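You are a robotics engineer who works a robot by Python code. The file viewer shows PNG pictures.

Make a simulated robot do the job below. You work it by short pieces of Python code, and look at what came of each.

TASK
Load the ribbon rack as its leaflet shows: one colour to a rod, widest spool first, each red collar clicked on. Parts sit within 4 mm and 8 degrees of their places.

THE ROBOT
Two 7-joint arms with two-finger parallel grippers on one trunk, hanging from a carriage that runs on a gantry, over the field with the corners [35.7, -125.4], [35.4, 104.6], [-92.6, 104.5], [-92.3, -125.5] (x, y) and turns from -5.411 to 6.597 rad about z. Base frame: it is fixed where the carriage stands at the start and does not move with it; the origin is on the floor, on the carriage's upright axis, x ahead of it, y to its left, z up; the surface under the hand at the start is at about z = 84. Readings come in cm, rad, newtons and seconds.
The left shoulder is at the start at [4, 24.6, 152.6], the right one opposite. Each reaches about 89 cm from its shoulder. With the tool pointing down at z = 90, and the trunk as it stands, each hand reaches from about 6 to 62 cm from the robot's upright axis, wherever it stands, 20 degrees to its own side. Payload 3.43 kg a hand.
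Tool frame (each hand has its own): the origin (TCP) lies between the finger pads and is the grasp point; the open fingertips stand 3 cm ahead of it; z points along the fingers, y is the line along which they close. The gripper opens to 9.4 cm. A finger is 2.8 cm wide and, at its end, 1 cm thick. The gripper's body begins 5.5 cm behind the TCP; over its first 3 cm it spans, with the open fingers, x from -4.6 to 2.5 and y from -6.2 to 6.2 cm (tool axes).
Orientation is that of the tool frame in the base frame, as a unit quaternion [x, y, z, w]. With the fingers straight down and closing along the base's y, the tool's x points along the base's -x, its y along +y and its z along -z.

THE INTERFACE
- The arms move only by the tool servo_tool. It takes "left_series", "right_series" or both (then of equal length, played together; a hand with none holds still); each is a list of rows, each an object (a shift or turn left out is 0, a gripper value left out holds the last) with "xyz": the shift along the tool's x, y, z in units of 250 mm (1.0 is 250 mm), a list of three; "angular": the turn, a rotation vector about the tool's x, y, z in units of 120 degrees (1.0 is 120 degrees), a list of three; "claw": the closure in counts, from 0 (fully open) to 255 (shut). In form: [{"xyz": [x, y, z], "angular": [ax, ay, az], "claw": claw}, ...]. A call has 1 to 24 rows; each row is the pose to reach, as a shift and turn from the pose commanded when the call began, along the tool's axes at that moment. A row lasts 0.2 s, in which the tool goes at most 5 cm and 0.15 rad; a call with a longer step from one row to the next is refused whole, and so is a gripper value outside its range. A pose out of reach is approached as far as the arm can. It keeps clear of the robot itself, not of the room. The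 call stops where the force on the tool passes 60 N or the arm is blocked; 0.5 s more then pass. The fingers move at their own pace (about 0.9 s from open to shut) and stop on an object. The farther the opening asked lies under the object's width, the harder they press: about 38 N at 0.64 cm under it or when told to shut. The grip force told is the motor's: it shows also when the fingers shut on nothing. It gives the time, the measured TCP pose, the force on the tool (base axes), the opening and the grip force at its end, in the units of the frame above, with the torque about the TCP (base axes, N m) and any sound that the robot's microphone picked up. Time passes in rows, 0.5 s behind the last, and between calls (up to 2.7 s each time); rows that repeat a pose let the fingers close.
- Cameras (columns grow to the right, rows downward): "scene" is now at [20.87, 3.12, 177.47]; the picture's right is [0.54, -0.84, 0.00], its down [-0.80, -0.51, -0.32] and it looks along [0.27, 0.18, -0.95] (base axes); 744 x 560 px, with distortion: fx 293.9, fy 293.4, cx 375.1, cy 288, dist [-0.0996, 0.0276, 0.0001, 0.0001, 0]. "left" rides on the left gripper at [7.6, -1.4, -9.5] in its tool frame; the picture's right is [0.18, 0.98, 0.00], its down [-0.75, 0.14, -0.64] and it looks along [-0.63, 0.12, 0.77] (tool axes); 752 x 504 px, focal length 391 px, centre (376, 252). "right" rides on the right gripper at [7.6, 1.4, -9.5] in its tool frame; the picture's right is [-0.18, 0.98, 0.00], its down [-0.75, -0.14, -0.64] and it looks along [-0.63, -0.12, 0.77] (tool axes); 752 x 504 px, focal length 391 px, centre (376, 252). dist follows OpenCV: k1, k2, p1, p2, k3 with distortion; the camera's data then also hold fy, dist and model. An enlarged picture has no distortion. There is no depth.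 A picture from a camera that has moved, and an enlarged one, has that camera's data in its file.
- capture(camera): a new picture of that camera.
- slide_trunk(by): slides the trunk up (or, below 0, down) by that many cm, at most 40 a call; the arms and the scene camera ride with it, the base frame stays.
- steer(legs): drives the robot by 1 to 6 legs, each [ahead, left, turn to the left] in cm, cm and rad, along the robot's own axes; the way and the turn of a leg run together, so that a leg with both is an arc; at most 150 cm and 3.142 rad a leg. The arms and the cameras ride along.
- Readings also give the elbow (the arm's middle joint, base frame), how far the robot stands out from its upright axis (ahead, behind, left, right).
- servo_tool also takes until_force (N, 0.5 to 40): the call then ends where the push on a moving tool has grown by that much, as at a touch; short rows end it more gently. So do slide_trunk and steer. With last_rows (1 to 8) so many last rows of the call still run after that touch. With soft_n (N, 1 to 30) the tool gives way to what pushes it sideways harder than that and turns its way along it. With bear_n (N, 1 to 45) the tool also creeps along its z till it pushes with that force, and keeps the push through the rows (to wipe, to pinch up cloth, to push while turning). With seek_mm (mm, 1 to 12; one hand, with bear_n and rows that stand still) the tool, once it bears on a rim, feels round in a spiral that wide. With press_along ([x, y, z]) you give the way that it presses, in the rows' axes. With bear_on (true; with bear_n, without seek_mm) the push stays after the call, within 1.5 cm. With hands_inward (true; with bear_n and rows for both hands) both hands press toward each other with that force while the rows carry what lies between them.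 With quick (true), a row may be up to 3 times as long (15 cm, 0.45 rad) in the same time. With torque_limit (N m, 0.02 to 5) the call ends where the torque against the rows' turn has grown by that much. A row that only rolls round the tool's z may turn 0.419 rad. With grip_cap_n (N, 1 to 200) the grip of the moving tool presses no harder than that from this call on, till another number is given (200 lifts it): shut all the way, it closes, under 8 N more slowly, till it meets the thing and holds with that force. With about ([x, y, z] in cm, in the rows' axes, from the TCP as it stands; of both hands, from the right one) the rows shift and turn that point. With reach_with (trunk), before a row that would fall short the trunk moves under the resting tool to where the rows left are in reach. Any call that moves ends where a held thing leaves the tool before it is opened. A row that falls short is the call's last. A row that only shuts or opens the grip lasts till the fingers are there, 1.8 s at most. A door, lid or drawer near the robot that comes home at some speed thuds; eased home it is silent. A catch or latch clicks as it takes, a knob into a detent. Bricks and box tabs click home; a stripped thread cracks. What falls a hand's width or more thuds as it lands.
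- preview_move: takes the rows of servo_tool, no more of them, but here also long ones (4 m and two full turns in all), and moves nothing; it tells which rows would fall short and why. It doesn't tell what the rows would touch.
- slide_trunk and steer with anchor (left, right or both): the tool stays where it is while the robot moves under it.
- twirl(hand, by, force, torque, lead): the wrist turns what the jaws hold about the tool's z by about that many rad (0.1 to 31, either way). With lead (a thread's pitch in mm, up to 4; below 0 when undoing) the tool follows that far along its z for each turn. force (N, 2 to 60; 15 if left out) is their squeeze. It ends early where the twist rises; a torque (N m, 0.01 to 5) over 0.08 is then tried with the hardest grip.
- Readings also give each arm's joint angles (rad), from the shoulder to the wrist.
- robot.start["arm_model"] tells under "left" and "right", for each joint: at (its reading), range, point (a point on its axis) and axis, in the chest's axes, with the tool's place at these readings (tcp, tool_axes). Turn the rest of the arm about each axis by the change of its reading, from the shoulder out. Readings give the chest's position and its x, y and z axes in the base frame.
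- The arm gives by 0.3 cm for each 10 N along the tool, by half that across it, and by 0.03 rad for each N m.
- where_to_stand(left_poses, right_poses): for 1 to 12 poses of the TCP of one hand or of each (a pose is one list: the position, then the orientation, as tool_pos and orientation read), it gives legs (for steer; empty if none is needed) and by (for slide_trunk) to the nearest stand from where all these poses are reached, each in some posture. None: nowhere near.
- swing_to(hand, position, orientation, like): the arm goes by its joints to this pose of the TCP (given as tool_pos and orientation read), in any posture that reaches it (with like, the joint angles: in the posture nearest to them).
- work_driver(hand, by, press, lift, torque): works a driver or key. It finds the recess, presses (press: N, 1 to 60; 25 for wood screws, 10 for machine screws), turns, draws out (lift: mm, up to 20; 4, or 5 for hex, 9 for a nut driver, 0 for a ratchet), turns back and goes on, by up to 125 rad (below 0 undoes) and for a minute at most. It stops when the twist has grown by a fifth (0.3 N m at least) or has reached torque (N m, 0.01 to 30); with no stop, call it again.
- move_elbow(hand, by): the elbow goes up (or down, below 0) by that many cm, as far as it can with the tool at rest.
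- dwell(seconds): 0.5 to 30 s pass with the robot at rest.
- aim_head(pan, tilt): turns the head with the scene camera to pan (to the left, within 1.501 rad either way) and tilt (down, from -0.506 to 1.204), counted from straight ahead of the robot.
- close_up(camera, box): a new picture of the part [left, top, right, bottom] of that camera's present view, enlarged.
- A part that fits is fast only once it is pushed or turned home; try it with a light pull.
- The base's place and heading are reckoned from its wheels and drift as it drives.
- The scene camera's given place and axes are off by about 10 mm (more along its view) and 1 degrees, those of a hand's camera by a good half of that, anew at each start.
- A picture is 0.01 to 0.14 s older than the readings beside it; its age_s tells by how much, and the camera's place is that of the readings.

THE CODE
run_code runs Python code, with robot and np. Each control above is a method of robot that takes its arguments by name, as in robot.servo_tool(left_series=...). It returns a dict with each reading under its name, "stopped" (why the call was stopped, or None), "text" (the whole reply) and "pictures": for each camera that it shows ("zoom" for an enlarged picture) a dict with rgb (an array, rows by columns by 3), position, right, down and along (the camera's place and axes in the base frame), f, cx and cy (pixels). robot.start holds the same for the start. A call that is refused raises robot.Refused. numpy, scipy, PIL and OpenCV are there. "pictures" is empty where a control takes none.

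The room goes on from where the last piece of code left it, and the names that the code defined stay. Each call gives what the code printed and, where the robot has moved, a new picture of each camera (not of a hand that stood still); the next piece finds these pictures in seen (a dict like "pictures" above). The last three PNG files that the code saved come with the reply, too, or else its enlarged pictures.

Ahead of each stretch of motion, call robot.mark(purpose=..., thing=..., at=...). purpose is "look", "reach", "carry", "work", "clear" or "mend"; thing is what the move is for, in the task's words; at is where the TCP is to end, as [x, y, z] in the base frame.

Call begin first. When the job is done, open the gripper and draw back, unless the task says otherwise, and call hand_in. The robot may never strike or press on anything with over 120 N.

Request:
begin()

```text
The code runs in /workdir/runs/start0.
time_s: 0.0
left_tool_pos: [38.89, 52.03, 121.09]
left_orientation: [-0.001, 1.0, -0.001, 0.0]
left_contact_force: [0.3, 1.1, -0.3]
left_moment: [-0.02, 0.0, 0.03]
left_width: 9.42
left_grasp_force: 0.0
left_joint angles: [1.326, 1.443, -1.447, 1.744, -1.461, -0.051, 1.866]
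left_elbow: [11.05, 57.9, 151.26]
right_tool_pos: [38.84, 4.63, 112.76]
right_orientation: [0.0, 1.0, 0.0, 0.0]
right_contact_force: [0.6, 0.4, 0.8]
right_moment: [0.02, 0.01, -0.02]
right_width: 9.42
right_grasp_force: 0.2
right_joint angles: [0.213, -0.124, -0.738, 1.731, 0.136, -1.974, 0.621]
right_elbow: [13.39, -18.35, 120.39]
trunk travel left (down, up): [-67.9, 10.2]
robot x, y, heading: [-0.48, 0.04, -0.001]
stands out: [44.3, 9.4, 64.2, 31.0]
chest position: [-0.01, -0.03, 152.49]
chest axes: [[1.0, 0.0, 0.0], [0.0, 1.0, 0.0], [0.0, 0.0, 1.0]]
head pan, tilt: [0.571, 1.239]
at 0 s; pictures: scene, right, left
```

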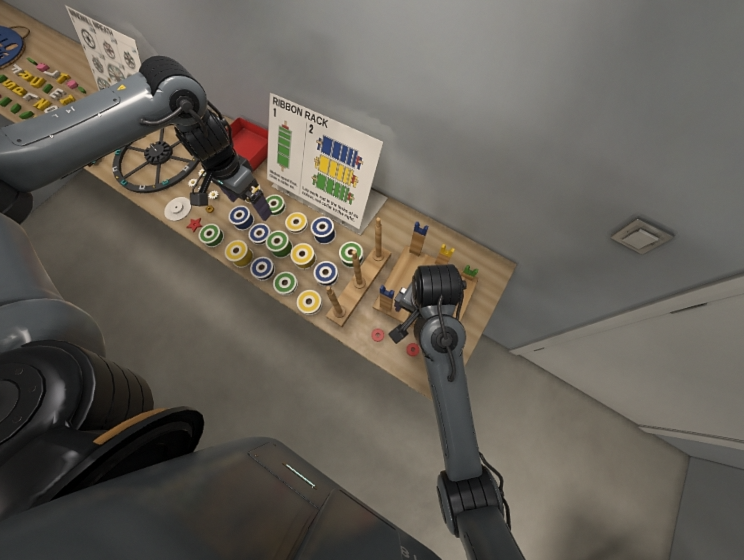

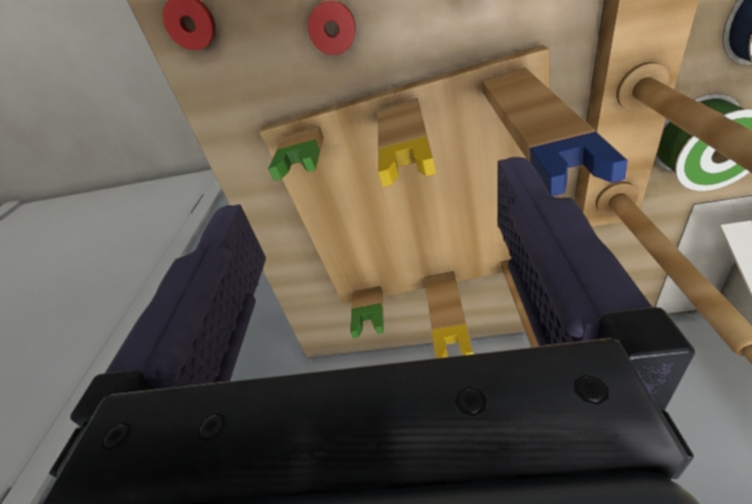

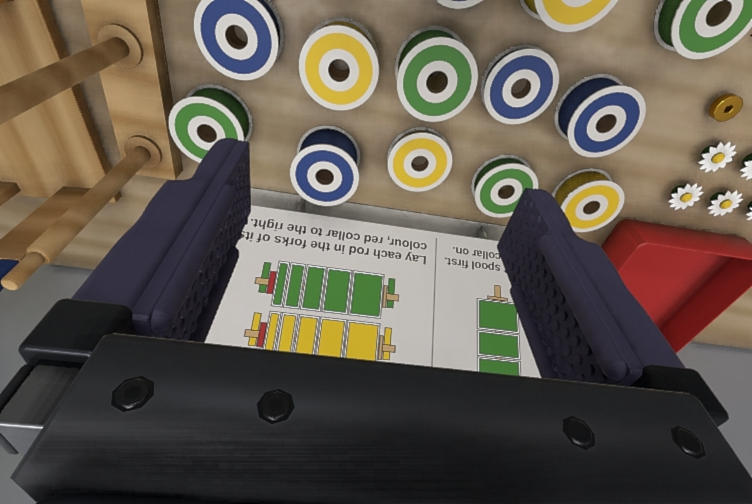

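```python
import json
print(robot.start.keys())
for k,v in robot.start['pictures'].items():
    print(k,{a:(b if a!='rgb' else b.shape) for a,b in v.items()})
r=robot.close_up(camera='scene',box=[255,85,395,235])
print(r['text'])
z1=r['pictures']['zoom']
r=robot.close_up(camera='scene',box=[190,180,380,330])
z2=r['pictures']['zoom']
r=robot.close_up(camera='scene',box=[315,205,505,375])
z3=r['pictures']['zoom']
print({a:(b if a!='rgb' else b.shape) for a,b in z3.items()})
print(robot.start['arm_model'])
```

```text
dict_keys(['stopped', 'text', 'time_s', 'left_tool_pos', 'left_orientation', 'left_contact_force', 'left_moment', 'left_width', 'left_grasp_force', 'left_joint angles', 'left_elbow', 'right_tool_pos', 'right_orientation', 'right_contact_force', 'right_moment', 'right_width', 'right_grasp_force', 'right_joint angles', 'right_elbow', 'trunk travel left (down, up)', 'robot x, y, heading', 'stands out', 'chest position', 'chest axes', 'head pan, tilt', 'pictures', 'arm_model'])
scene {'position': array([ 20.87,   3.12, 177.47]), 'right': array([ 0.5406, -0.8413,  0.    ]), 'down': array([-0.7957, -0.5113, -0.3248]), 'along': array([ 0.2732,  0.1756, -0.9458]), 'f': 293.9, 'cx': 375.1, 'cy': 288.0, 'fy': 293.4, 'dist': array([-0.0996,  0.0276,  0.0001,  0.0001,  0.    ]), 'model': 'radial', 'age_s': 0.105, 'rgb': (560, 744, 3)}
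right {'position': array([ 31.3 ,   6.04, 122.18]), 'right': array([0.1841, 0.9829, 0.0012]), 'down': array([ 0.753 , -0.1418,  0.6425]), 'along': array([ 0.6318, -0.1174, -0.7662]), 'f': 391.4, 'cx': 376.0, 'cy': 252.0, 'age_s': 0.109, 'rgb': (504, 752, 3)}
left {'position': array([ 31.38,  50.74, 130.76]), 'right': array([-0.1851,  0.9827,  0.0011]), 'down': array([0.753 , 0.1412, 0.6427]), 'along': array([ 0.6315,  0.1198, -0.7661]), 'f': 391.4, 'cx': 376.0, 'cy': 252.0, 'age_s': 0.111, 'rgb': (504, 752, 3)}
3.47 times; it has an f, cx and cy of its own
{'position': array([ 20.87,   3.12, 177.47]), 'right': array([ 0.5406, -0.8413,  0.    ]), 'down': array([-0.7957, -0.5113, -0.3248]), 'along': array([ 0.2732,  0.1756, -0.9458]), 'f': 947.8, 'cx': 254.7, 'cy': 275.4, 'age_s': 0.105, 'rgb': (564, 744, 3)}
{'left': {'at': [1.32697, 1.44409, -1.44653, 1.74428, -1.45997, -0.05044, 1.86663], 'range': [[-1.15192, 2.96706], [-0.40143, 2.56563], [-2.56563, 2.56563], [0.03491, 2.51327], [-1.46608, 1.46608], [-2.00713, 2.00713], [-3.00197, 3.00197]], 'point': [[4.0, 17.32, 0.0], [4.0, 24.62, 0.0], [5.25, 34.7, -0.31], [11.24, 57.83, -1.4], [39.01, 52.48, -4.68], [38.9, 52.1, -12.49], [38.9, 52.1, -17.99]], 'axis': [[0.0, -1.0, 0.0], [0.2415, 0.0, 0.9704], [-0.1226, -0.992, 0.0305], [-0.1203, -0.0157, -0.9926], [-0.2908, -0.9555, 0.0503], [-0.9567, 0.2912, -0.0001], [-0.0001, -0.0001, 1.0]], 'slides': [False, False, False, False, False, False, False], 'tcp': [38.9, 52.11, -31.49], 'tool_axes': [[-1.0, -0.0003, -0.0001], [-0.0003, 1.0, 0.0001], [0.0001, 0.0001, -1.0]]}, 'right': {'at': [0.21293, -0.12374, -0.73845, 1.73049, 0.13561, -1.97397, 0.62046], 'range': [[-1.15192, 2.96706], [-0.40143, 2.56563], [-2.56563, 2.56563], [0.03491, 2.51327], [-1.46608, 1.46608], [-2.00713, 2.00713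], [-3.00197, 3.00197]], 'point': [[4.0, -17.32, 0.0], [4.0, -24.62, 0.0], [6.13, -23.36, -9.86], [13.31, -18.34, -32.12], [33.07, 0.48, -23.99], [38.92, 4.66, -20.92], [38.92, 4.66, -26.42]], 'axis': [[0.0, -1.0, 0.0], [-0.9774, 0.0, -0.2114], [0.2098, 0.1235, -0.9699], [0.6773, -0.7338, 0.053], [0.3192, 0.2282, -0.9198], [0.5815, -0.8136, 0.0], [0.0001, 0.0001, -1.0]], 'slides': [False, False, False, False, False, False, False], 'tcp': [38.92, 4.66, -39.92], 'tool_axes': [[-1.0, 0.0, -0.0001], [0.0, 1.0, 0.0001], [0.0001, 0.0001, -1.0]]}}
at 0 s; pictures: 002_zoom.png, 003_zoom.png, 004_zoom.png
```

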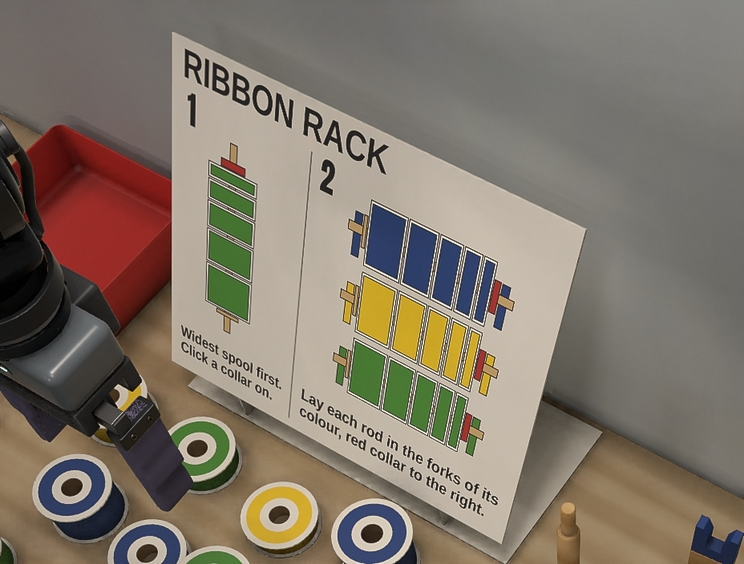

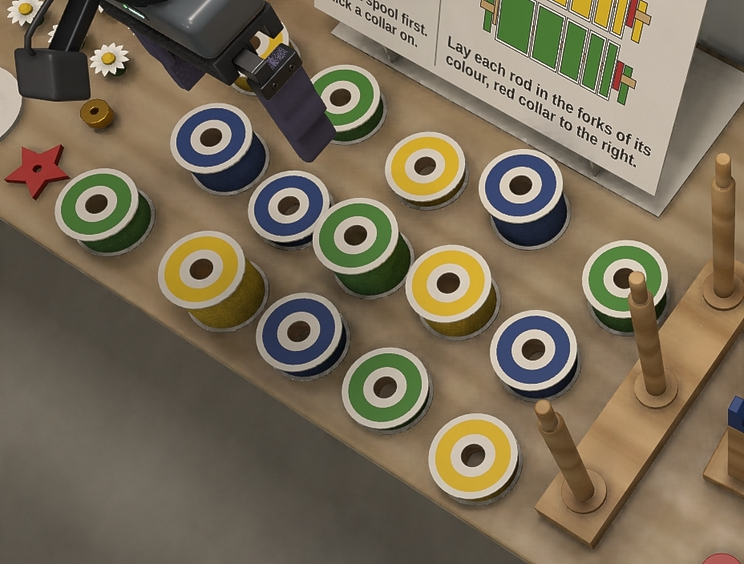

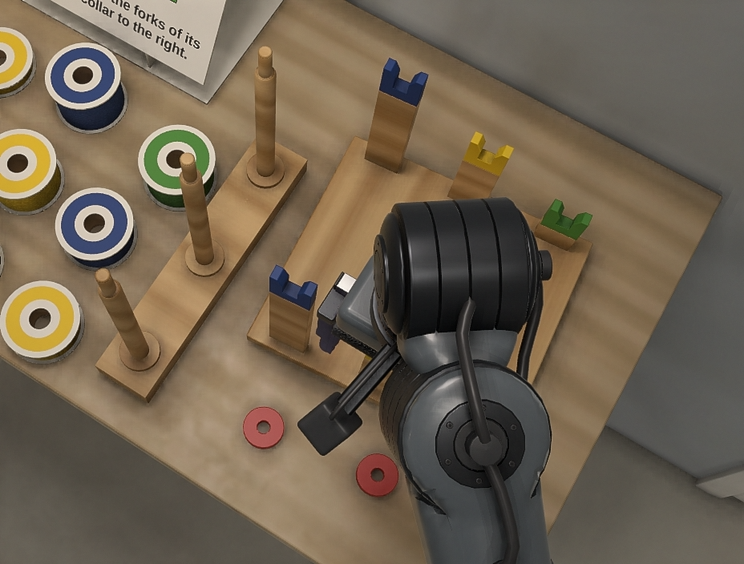

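```python
from PIL import Image
import cv2, os
def zoom(cam,box):
    r=robot.close_up(camera=cam,box=box)
    return r['pictures']['zoom']
za=zoom('scene',[312,212,412,332])
zb=zoom('right',[230,30,660,370])
zc=zoom('right',[520,0,752,380])
for z in (za,zb,zc): print({a:(b if a!='rgb' else b.shape) for a,b in z.items()})
print(os.listdir('.'))
```

```text
{'position': array([ 20.87,   3.12, 177.47]), 'right': array([ 0.5406, -0.8413,  0.    ]), 'down': array([-0.7957, -0.5113, -0.3248]), 'along': array([ 0.2732,  0.1756, -0.9458]), 'f': 1366.9, 'cx': 433.8, 'cy': 358.1, 'age_s': 0.105, 'rgb': (564, 744, 3)}
{'position': array([ 31.3 ,   6.04, 122.18]), 'right': array([0.1841, 0.9829, 0.0012]), 'down': array([ 0.753 , -0.1418,  0.6425]), 'along': array([ 0.6318, -0.1174, -0.7662]), 'f': 580.3, 'cx': 273.7, 'cy': 329.1, 'age_s': 0.109, 'rgb': (504, 752, 3)}
{'position': array([ 31.3 ,   6.04, 122.18]), 'right': array([0.1841, 0.9829, 0.0012]), 'down': array([ 0.753 , -0.1418,  0.6425]), 'along': array([ 0.6318, -0.1174, -0.7662]), 'f': 519.2, 'cx': 253.3, 'cy': 334.2, 'age_s': 0.109, 'rgb': (504, 752, 3)}
['now.json', '.link', '.new', '.mark', '.shown', 'printed.txt', 'pics']
at 0 s; pictures: 005_zoom.png, 006_zoom.png, 007_zoom.png
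```

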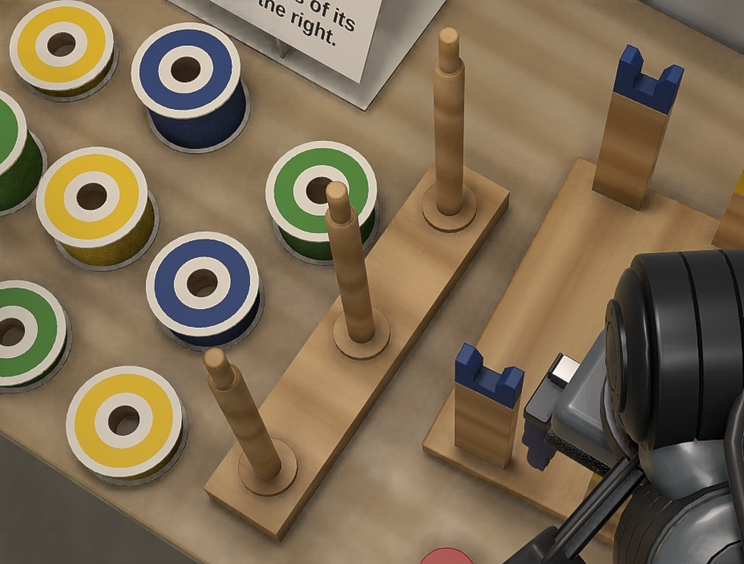

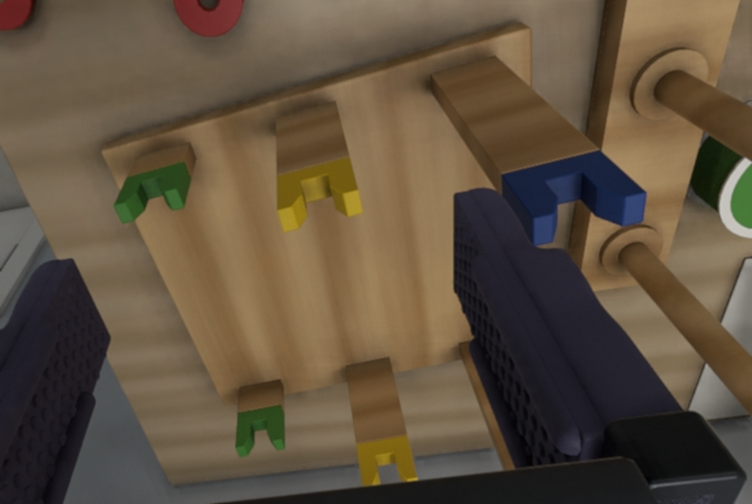

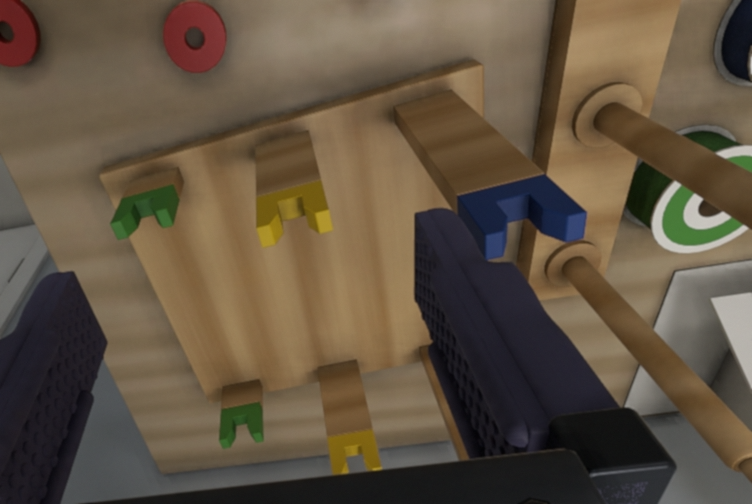

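```python
from scipy.spatial.transform import Rotation as Rot, Slerp
from scipy.optimize import least_squares
np.set_printoptions(precision=2,suppress=True,linewidth=160)
def ray(c,u,v):
    if 'dist' in c and c['dist'] is not None:
        K=np.array([[c['f'],0,c['cx']],[0,c.get('fy',c['f']),c['cy']],[0,0,1]])
        x,y=cv2.undistortPoints(np.array([[[u,v]]],float),K,np.array(c['dist']))[0,0]
    else:
        x,y=(u-c['cx'])/c['f'],(v-c['cy'])/c['f']
    d=x*np.array(c['right'])+y*np.array(c['down'])+np.array(c['along'])
    return np.array(c['position']),d/np.linalg.norm(d)
def onz(c,u,v,z):
    o,d=ray(c,u,v); return o+d*(z-o[2])/d[2]
def proj(c,P):
    P=np.atleast_2d(P)-np.array(c['position'])
    Z=P@c['along']; x=P@c['right']/Z; y=P@c['down']/Z
    if 'dist' in c and c['dist'] is not None:
        k=c['dist']; r2=x*x+y*y; s=1+k[0]*r2+k[1]*r2*r2
        return np.c_[x*s*c['f']+c['cx'],y*s*c['fy']+c['cy']]
    return np.c_[x*c['f']+c['cx'],y*c['f']+c['cy']]
def tri(obs):
    A=np.zeros((3,3));b=np.zeros(3);rs=[]
    for c,u,v in obs:
        o,d=ray(c,u,v);M=np.eye(3)-np.outer(d,d);A+=M;b+=M@o;rs.append((o,M))
    p=np.linalg.solve(A,b)
    return p,[round(float(np.linalg.norm(M@(p-o))),2) for o,M in rs]
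S0=robot.start['pictures']
zs1=zoom('scene',[192,188,302,288])
zs2=zoom('scene',[255,205,375,325])
zl1=zoom('left',[150,0,670,260])
for n,(u,v) in dict(rod1=(216,356),rod2=(336,188),rod3=(449,35)).items():
    pass
for n,(u,v) in dict(f1=(267,467),f2=(361,333),f3=(449,207)).items():
    print(n,onz(za,u,v,86))
print('f2',tri([(za,361,333),(S0['right'],645,88),(S0['left'],121,48)]))
print('f3',tri([(za,449,207),(S0['right'],617,199),(S0['left'],143,152)]))
print('tip3',tri([(za,449,35),(S0['left'],10,283)]))
print('collar',tri([(z3,263,427),(S0['right'],331,28)]),tri([(z3,377,475),(S0['right'],188,24)]))
print('table corner',tri([(z3,721,194),(S0['right'],306,357)]))
print(os.listdir('pics'))
```

```text
f1 [34.41 25.48 86.  ]
f2 [46.08 25.48 86.  ]
f3 [57.78 25.51 86.  ]
f2 (array([46.1 , 26.41, 86.48]), [1.01, 0.86, 0.45])
f3 (array([57.78, 26.41, 86.41]), [0.97, 0.8, 0.4])
tip3 (array([ 58.25,  26.06, 108.3 ]), [0.17, 0.17])
collar (array([ 28.89,   7.19, 131.03]), [1.0, 1.0]) (array([ 32.53,   0.42, 109.57]), [0.08, 0.08])
table corner (array([ 83.71, -16.33,  83.02]), [0.64, 0.64])
['001_scene.png', '001_right.png', '007_zoom.json', '004_zoom.png', '008_zoom.png', '000_scene.png', '003_zoom.json', '005_zoom.png', '000_left.json', '001_right.json', '000_left.png', '002_zoom.json', '000_scene.json', '007_zoom.png', '010_zoom.json', '008_zoom.json', '009_zoom.png', '000_right.png', '001_left.png', '001_left.json', '006_zoom.json', '006_zoom.png', '004_zoom.json', '010_zoom.png', '003_zoom.png', '009_zoom.json', '002_zoom.png', '005_zoom.json', '001_scene.json', '000_right.json']
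at 0 s; pictures: 008_zoom.png, 009_zoom.png, 010_zoom.png
```

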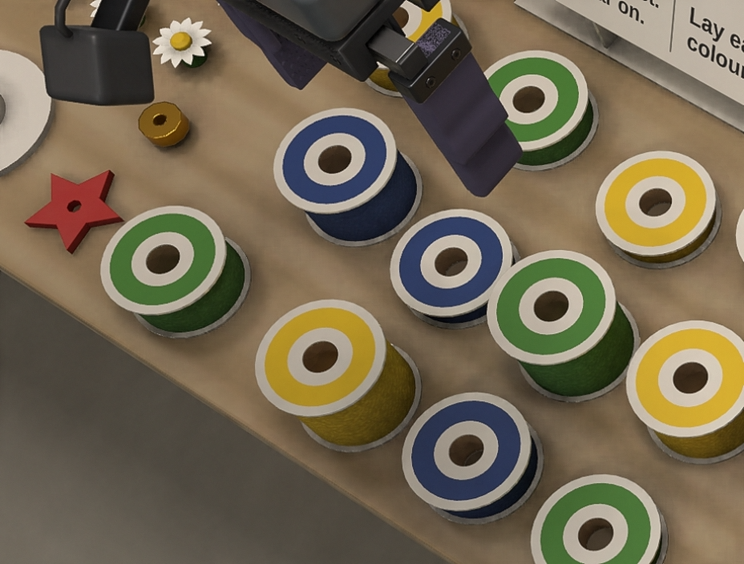

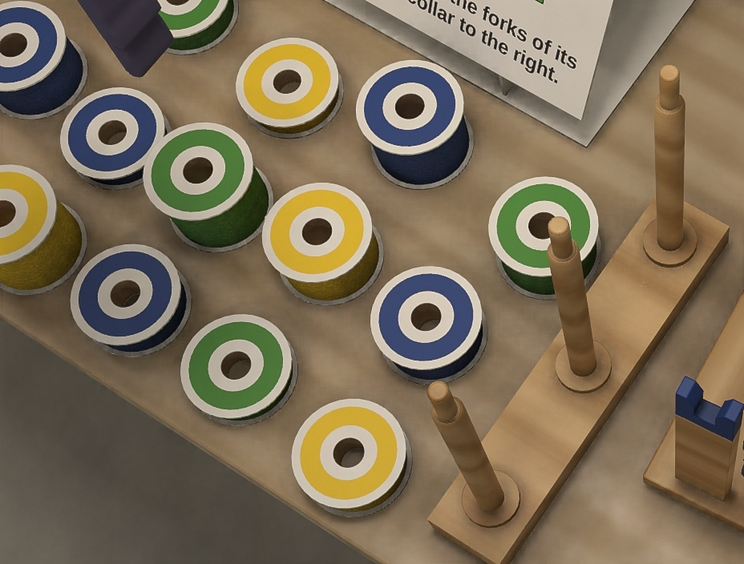

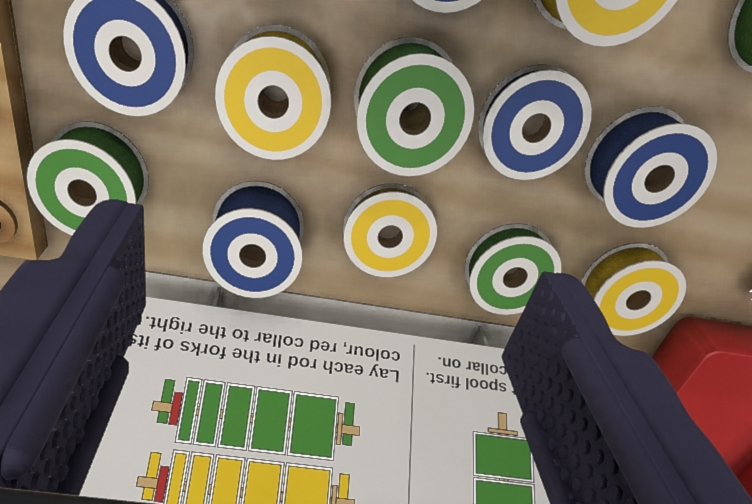

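```python
def onz_many(c,uv,z):
    uv=np.asarray(uv,float)
    if 'dist' in c and c['dist'] is not None:
        K=np.array([[c['f'],0,c['cx']],[0,c.get('fy',c['f']),c['cy']],[0,0,1]])
        xy=cv2.undistortPoints(uv[:,None,:],K,np.array(c['dist']))[:,0]
    else: xy=(uv-[c['cx'],c['cy']])/c['f']
    d=xy[:,:1]*c['right']+xy[:,1:]*c['down']+c['along']
    return c['position']+d*((z-c['position'][2])/d[:,2])[:,None]
def rectify(c,z,x0,x1,y0,y1,s=20):
    # top view: up = +x, left = +y
    xs=np.arange(x1,x0,-1/s); ys=np.arange(y1,y0,-1/s)
    X,Y=np.meshgrid(xs,ys,indexing='ij')
    uv=proj(c,np.c_[X.ravel(),Y.ravel(),np.full(X.size,z)]).astype(np.float32)
    return cv2.remap(c['rgb'],uv[:,0].reshape(X.shape),uv[:,1].reshape(X.shape),cv2.INTER_CUBIC)
zall=zoom('scene',[190,180,380,330])
zall=z2
tops=dict(G_a=(96,204),Y_a=(201,269),B_a=(299,331),G_b=(385,387),Y_b=(473,455),
 B_b=(211,137),B_c=(289,205),G_c=(355,235),Y_c=(448,283),B_d=(534,349),
 Y_d=(262,42),G_d=(339,97),Y_e=(425,166),B_e=(520,185),G_e=(625,278))
for n,(u,v) in tops.items(): print(n,onz(z2,u,v,87))
Image.fromarray(rectify(z2,84,28,66,22,78,s=18)).save('a.png')
Image.fromarray(rectify(S0['left'],84,28,66,22,78,s=18)).save('b.png')
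Image.fromarray(rectify(z3,84,26,76,-22,36,s=15)).save('c.png')
```

```text
G_a [32.22 81.67 87.  ]
Y_a [32.45 68.35 87.  ]
B_a [32.55 56.35 87.  ]
G_b [32.51 46.13 87.  ]
Y_b [31.67 35.45 87.  ]
B_b [44.01 77.32 87.  ]
B_c [42.3  65.79 87.  ]
G_c [43.21 58.31 87.  ]
Y_c [43.99 47.67 87.  ]
B_d [42.93 36.86 87.  ]
Y_d [55.47 80.52 87.  ]
G_d [54.57 69.58 87.  ]
Y_e [52.91 57.33 87.  ]
B_e [56.25 48.18 87.  ]
G_e [53.49 33.86 87.  ]
at 0 s; pictures: a.png, b.png, c.png
```

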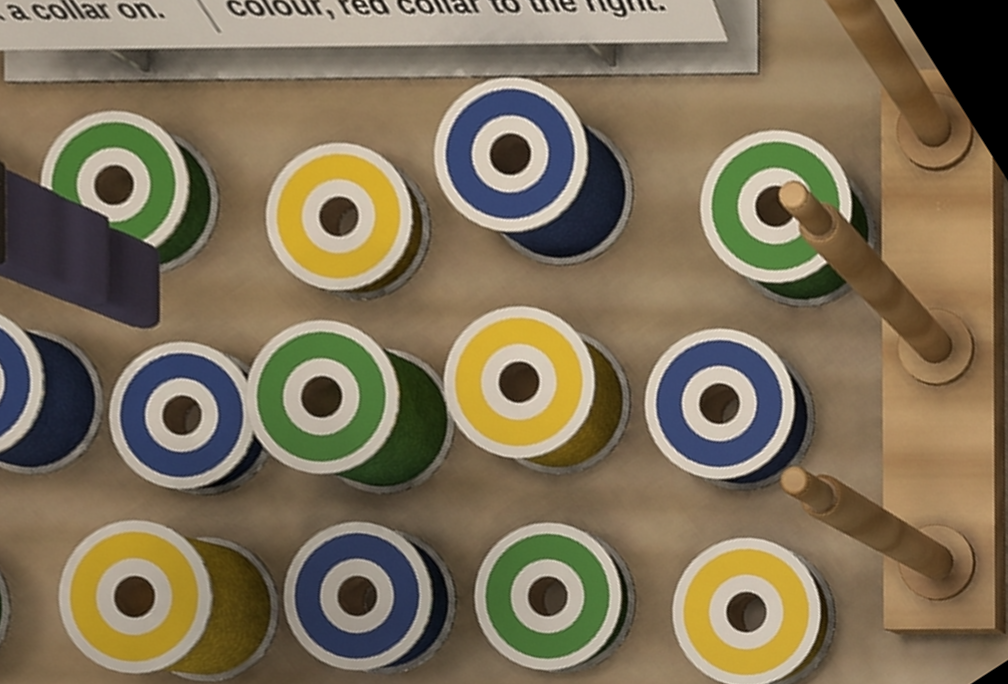

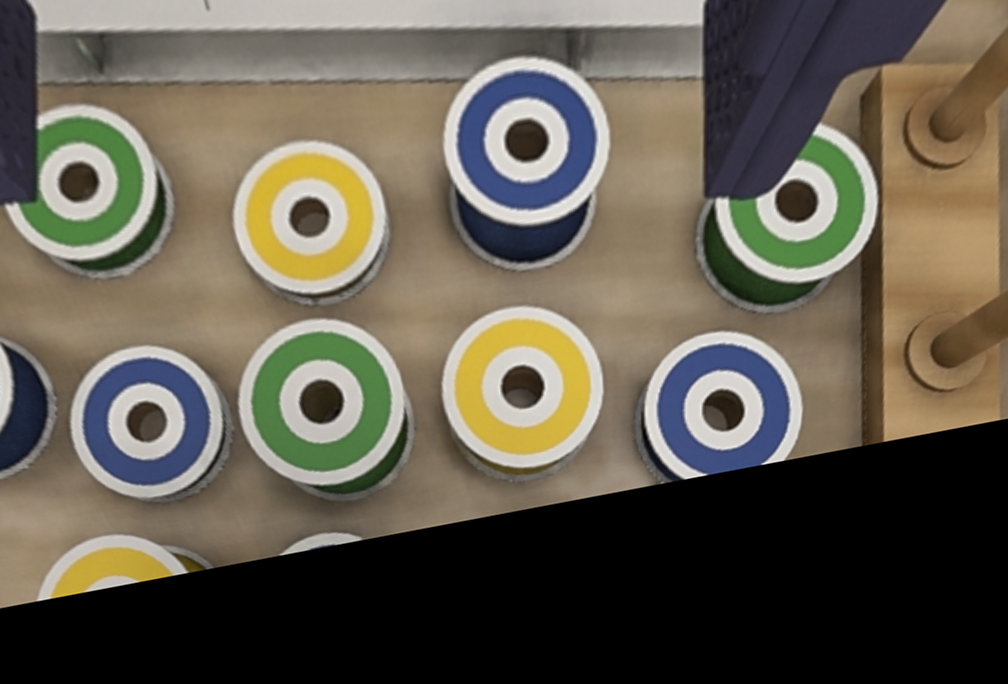

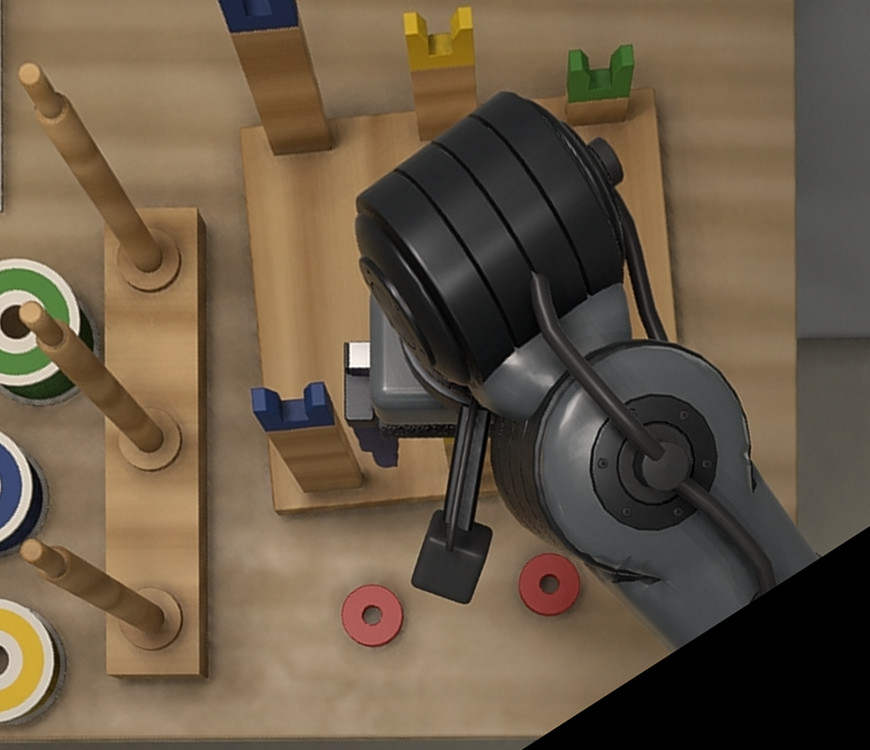

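```python
zh1=zoom('scene',[170,110,290,230])
zh2=zoom('scene',[370,255,480,365])
def tool(r,h):
    return np.array(r[h+'_tool_pos']),Rot.from_quat(r[h+'_orientation'])
def drawbox(img,c,p,R,lo,hi,col):
    import itertools
    P=np.array(list(itertools.product(*zip(lo,hi))))
    uv=proj(c,p+R.apply(P))
    for i in range(8):
        for j in range(i):
            if bin(i^j).count('1')==1: cv2.line(img,tuple(np.round(uv[i]).astype(int)),tuple(np.round(uv[j]).astype(int)),col,1,cv2.LINE_AA)
ims=[]
for z,h in((zh1,'left'),(zh2,'right')):
    im=np.clip((z['rgb']/255.)**0.6*255,0,255).astype(np.uint8).copy()
    p,R=tool(robot.start,h)
    drawbox(im,z,p,R,[-4.6,-6.2,-8.5],[2.5,6.2,-5.5],(255,0,0))
    drawbox(im,z,p,R,[-1.4,4.7,-5.5],[1.4,5.7,3],(0,255,0))
    drawbox(im,z,p,R,[-1.4,-5.7,-5.5],[1.4,-4.7,3],(0,255,0))
    cv2.circle(im,tuple(np.round(proj(z,S0[h]['position'])[0]).astype(int)),3,(255,255,0),-1)
    Image.fromarray(im).resize((1116,846),Image.LANCZOS).save(h+'.png')
```

```text
at 0 s; pictures: left.png, right.png
```

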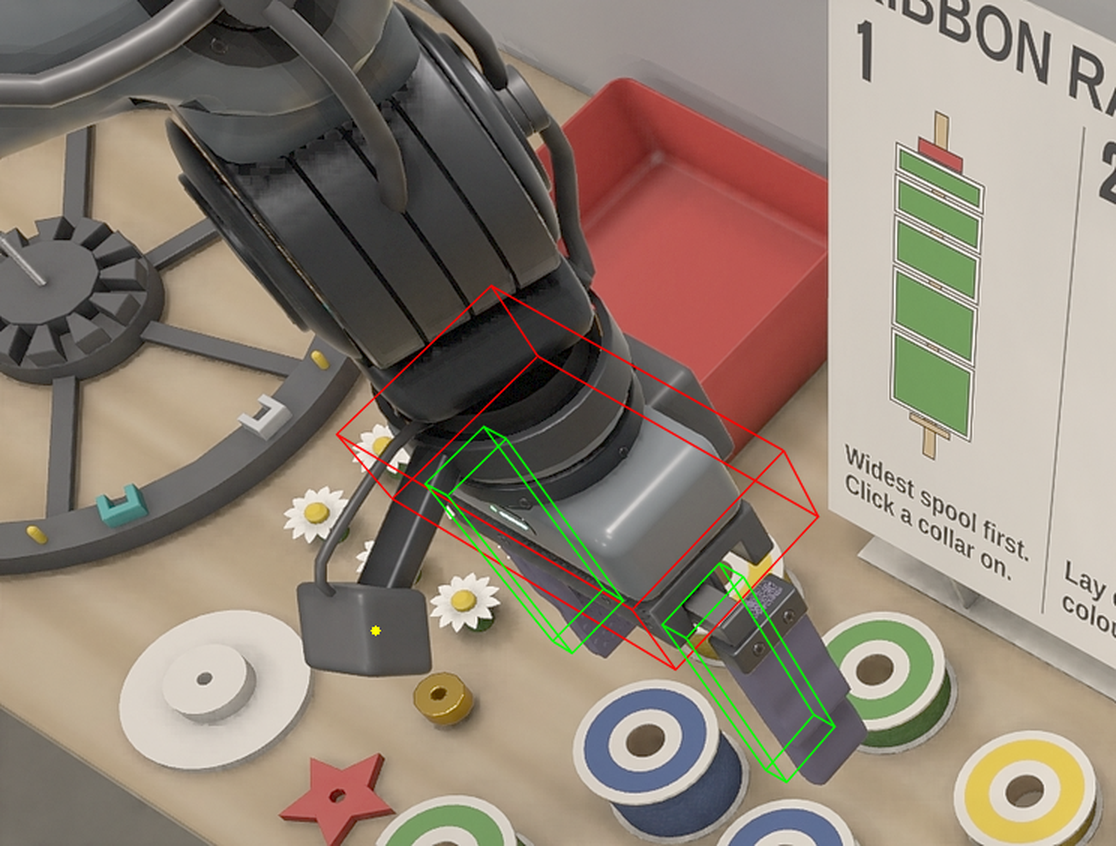

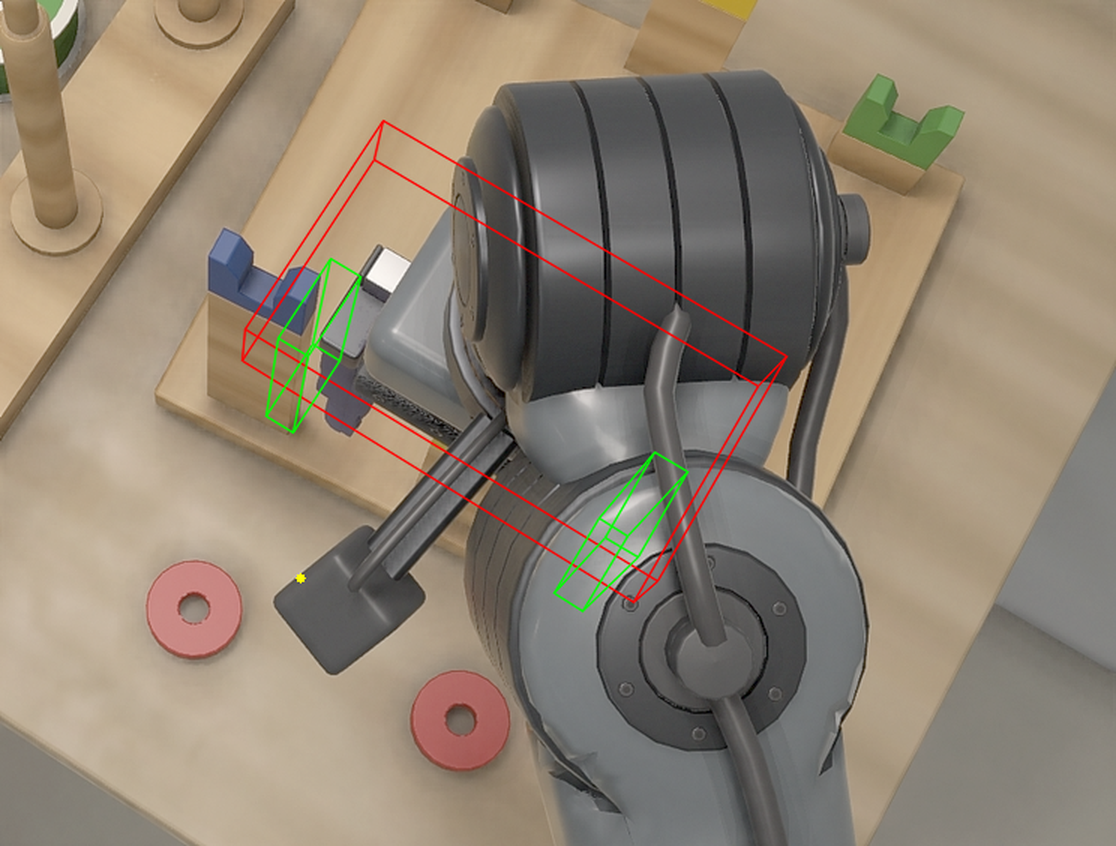

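```python
from scipy.ndimage import map_coordinates, gaussian_filter
def sample(c,P,ch):
    uv=proj(c,P.reshape(-1,3))
    ok=(uv[:,0]>1)&(uv[:,0]<ch.shape[1]-2)&(uv[:,1]>1)&(uv[:,1]<ch.shape[0]-2)
    v=map_coordinates(ch,[uv[:,1],uv[:,0]],order=1,mode='nearest')
    return v.reshape(P.shape[:-1]),ok.reshape(P.shape[:-1])
def circfit(pts):
    x0=np.r_[pts.mean(0),np.linalg.norm(pts-pts.mean(0),axis=1).mean()]
    A=np.c_[2*pts,np.ones(len(pts))];s=np.linalg.lstsq(A,(pts**2).sum(1),rcond=None)[0]
    x0=np.r_[s[:2],np.sqrt(max(s[2]+s[0]**2+s[1]**2,1e-6))]
    f=lambda x:np.linalg.norm(pts-x[:2],axis=1)-x[2]
    s=least_squares(f,x0,loss='cauchy',f_scale=0.03)
    r=f(s.x);inl=np.abs(r)<0.08
    return s.x,inl
def edges(c,cen,z,r0,r1,ch,sign,thr=20,n=90):
    th=np.linspace(0,2*np.pi,n,endpoint=False); rs=np.arange(r0,r1,0.02)
    P=np.stack([cen[0]+np.outer(np.cos(th),rs),cen[1]+np.outer(np.sin(th),rs),np.full((n,len(rs)),z)],-1)
    v,ok=sample(c,P,ch)
    from scipy.ndimage import gaussian_filter1d
    g=gaussian_filter1d(v,3.5,axis=1,order=1,mode='nearest')*sign
    out=[]
    for i in range(n):
        if not ok[i].all(): continue
        j=g[i].argmax()
        if j<3 or j>len(rs)-4 or g[i,j]*12<thr: continue
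        a,b,d=g[i,j-1:j+2]; jj=j+0.5*(a-d)/(a-2*b+d)
        r=r0+0.02*jj
        out.append([cen[0]+r*np.cos(th[i]),cen[1]+r*np.sin(th[i])])
    return np.array(out)
def ringfit(c,cen,z,rr=3.4,w=0.6):
    ch=c['rgb'].astype(float).min(2)
    cen=np.array(cen[:2],float)
    for it in range(3):
        e=edges(c,cen,z,rr-w,rr+w,ch,+1,thr=35)
        if len(e)<12: return None
        x,inl=circfit(e); cen=x[:2]; rr=x[2]; w=0.3
    return x,int(inl.sum()),e[inl]
fits={}
for n,(u,v) in tops.items():
    p=onz(z2,u,v,87)
    uu,vv=proj(S0['scene'],p)[0]
    zz=zoom('scene',[uu-45,vv-45,uu+45,vv+45])
    f=ringfit(zz,p,87)
    fits[n]=dict(scene=(zz,f))
    print(n,f[0].round(3) if f else None,f[1] if f else 0)
ltops=dict(B_d=(237,37),Y_c=(339,69),G_c=(437,81),B_c=(521,87),B_b=(607,123),G_e=(207,133),B_e=(325,177),Y_e=(421,164),G_d=(507,192),Y_d=(592,208),G_a=(718,13))
for n,(u,v) in ltops.items():
    p=onz(S0['left'],u,v,87)
    zz=zoom('left',[max(u-90,0),max(v-70,0),min(u+90,752),max(v-70,0)+140])
    f=ringfit(zz,p,87,3.45,0.55)
    fits[n]['left']=(zz,f)
    print('L',n,f[0].round(3) if f else None,f[1] if f else 0)
Image.fromarray(fits['Y_d']['scene'][0]['rgb']).save('a.png')
```

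```text
G_a [32.26 81.72  3.37] 90
Y_a [32.48 68.38  3.47] 90
B_a [32.51 56.4   3.35] 90
G_b [32.49 46.16  3.34] 90
Y_b [31.64 35.46  3.38] 90
B_b [44.   77.37  3.4 ] 90
B_c [42.26 65.83  3.32] 90
G_c [43.23 58.33  3.48] 90
Y_c [44.02 47.69  3.44] 90
B_d [42.86 36.92  3.4 ] 90
Y_d [55.27 80.17  3.21] 16
G_d [54.66 69.49  3.33] 62
Y_e [52.96 57.4   3.33] 90
B_e [56.3  48.17  3.47] 90
G_e [53.47 33.88  3.45] 80
L B_d [42.51 38.69  3.46] 74
L Y_c [43.73 49.14  3.54] 90
L G_c [42.95 59.61  3.65] 90
L B_c [41.91 68.72  3.33] 90
L B_b [43.75 79.93  3.53] 90
L G_e [53.41 34.88  3.55] 65
L B_e [56.56 48.95  3.64] 90
L Y_e [52.57 60.24  3.33] 90
L G_d [54.4  72.26  3.39] 72
L Y_d [54.57 84.4   3.44] 78
L G_a [31.79 84.57  3.44] 47
at 0 s; pictures: a.png
```

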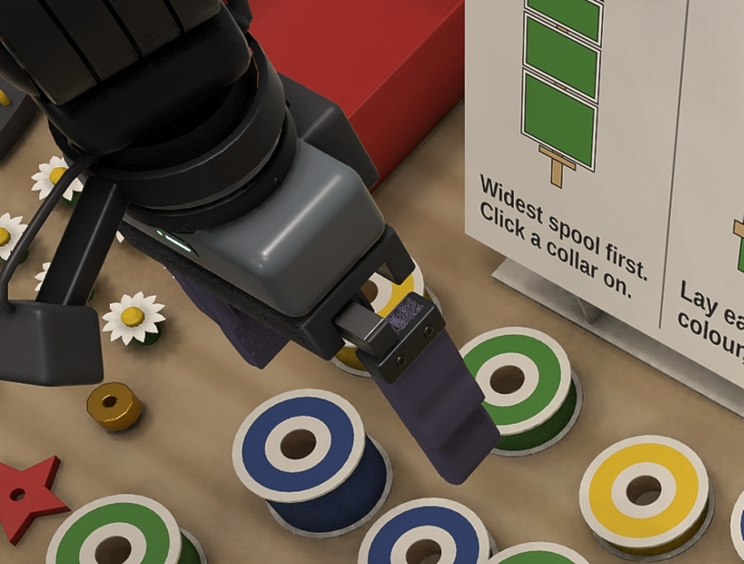

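```python
def gam(im,g=0.55): return np.clip((im/255.)**g*255,0,255).astype(np.uint8)
ims=[]
zf={}
for h,boxes in (('left',[[170,120,290,240],[465,170,585,290]]),('right',[[180,185,300,305],[460,140,580,260]])):
    row=[]
    for i,b in enumerate(boxes):
        z=zoom(h,b); zf[h,i]=z
        im=gam(z['rgb']).copy()
        p,R=tool(robot.start,h)
        for sy in(-1,1):
            for sx in (-1.4,0,1.4):
                for yy in (4.71,5.71):
                    uv=proj(z,p+R.apply([sx,sy*yy,3]))[0]
                    cv2.circle(im,tuple(np.round(uv).astype(int)),2,(255,0,0),-1)
        row.append(im)
    Image.fromarray(np.hstack(row)).save(h+'.png')
```

```text
at 0 s; pictures: left.png, right.png
```

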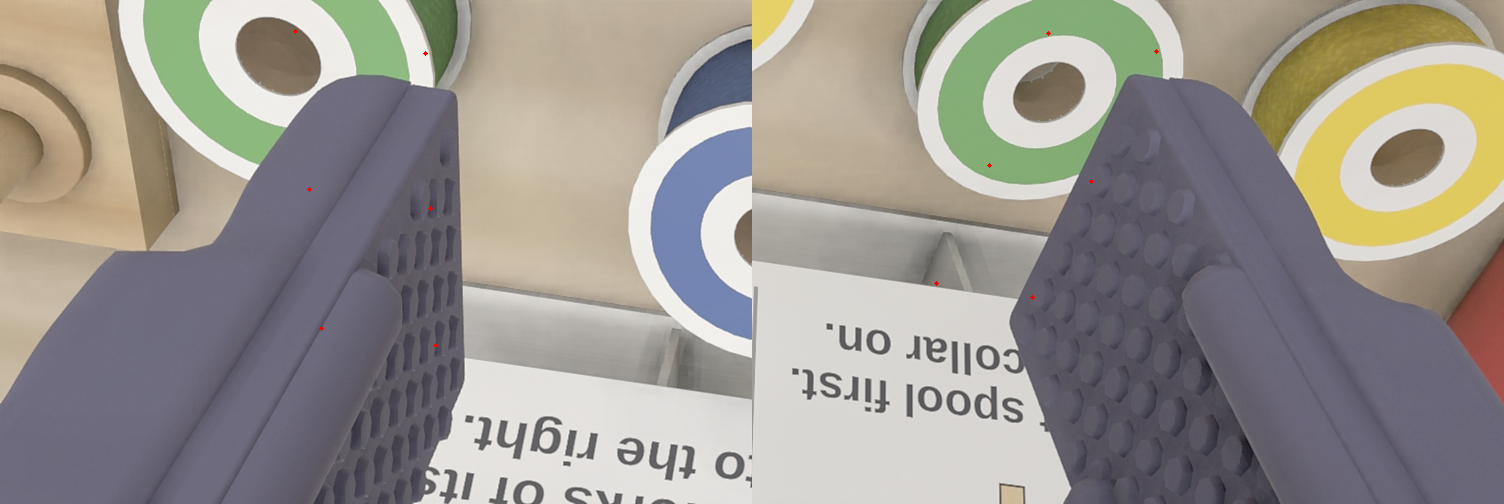

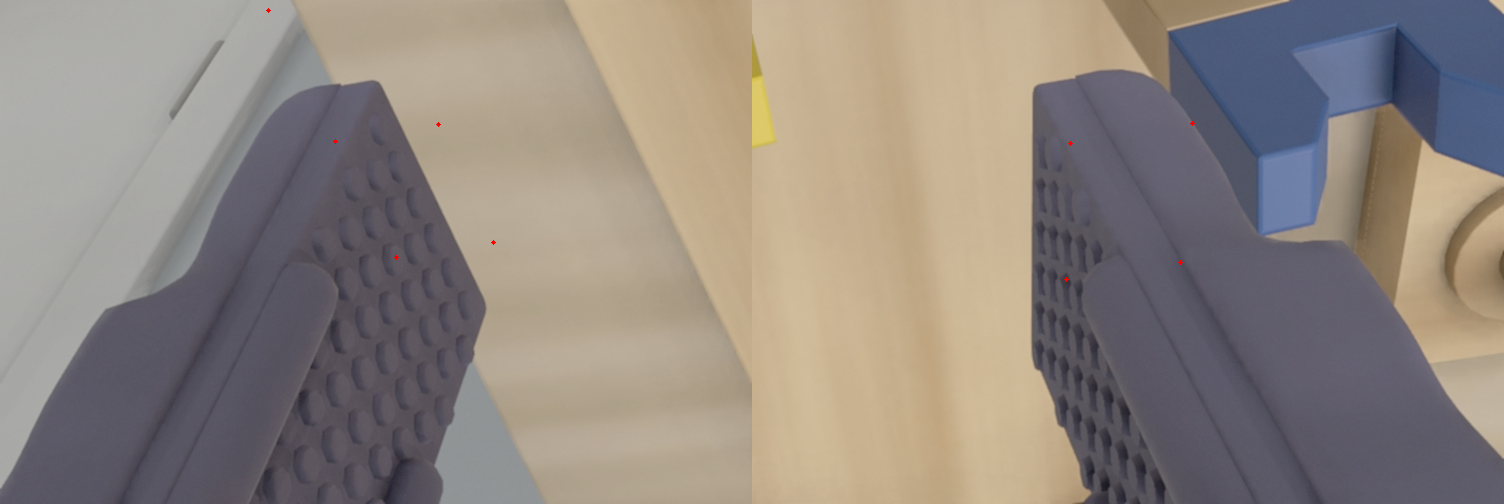

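```python
def grid(z,g=0.8,step=50):
    im=gam(z['rgb'],g).copy()
    return im
zr1=zoom('right',[250,50,470,200])
zr2=zoom('right',[470,30,700,230])
zr3=zoom('right',[290,250,540,370])
zs4=zoom('scene',[405,215,495,290])
zs5=zoom('scene',[320,275,425,360])
zl2=zoom('left',[0,10,220,300])
Image.fromarray(np.hstack([grid(zr1),grid(zr2)])).save('a.png')
Image.fromarray(np.hstack([grid(zr3),grid(zl2)])).save('b.png')
Image.fromarray(np.hstack([grid(zs4),grid(zs5)])).save('c.png')
```

```text
at 0 s; pictures: a.png, b.png, c.png
```

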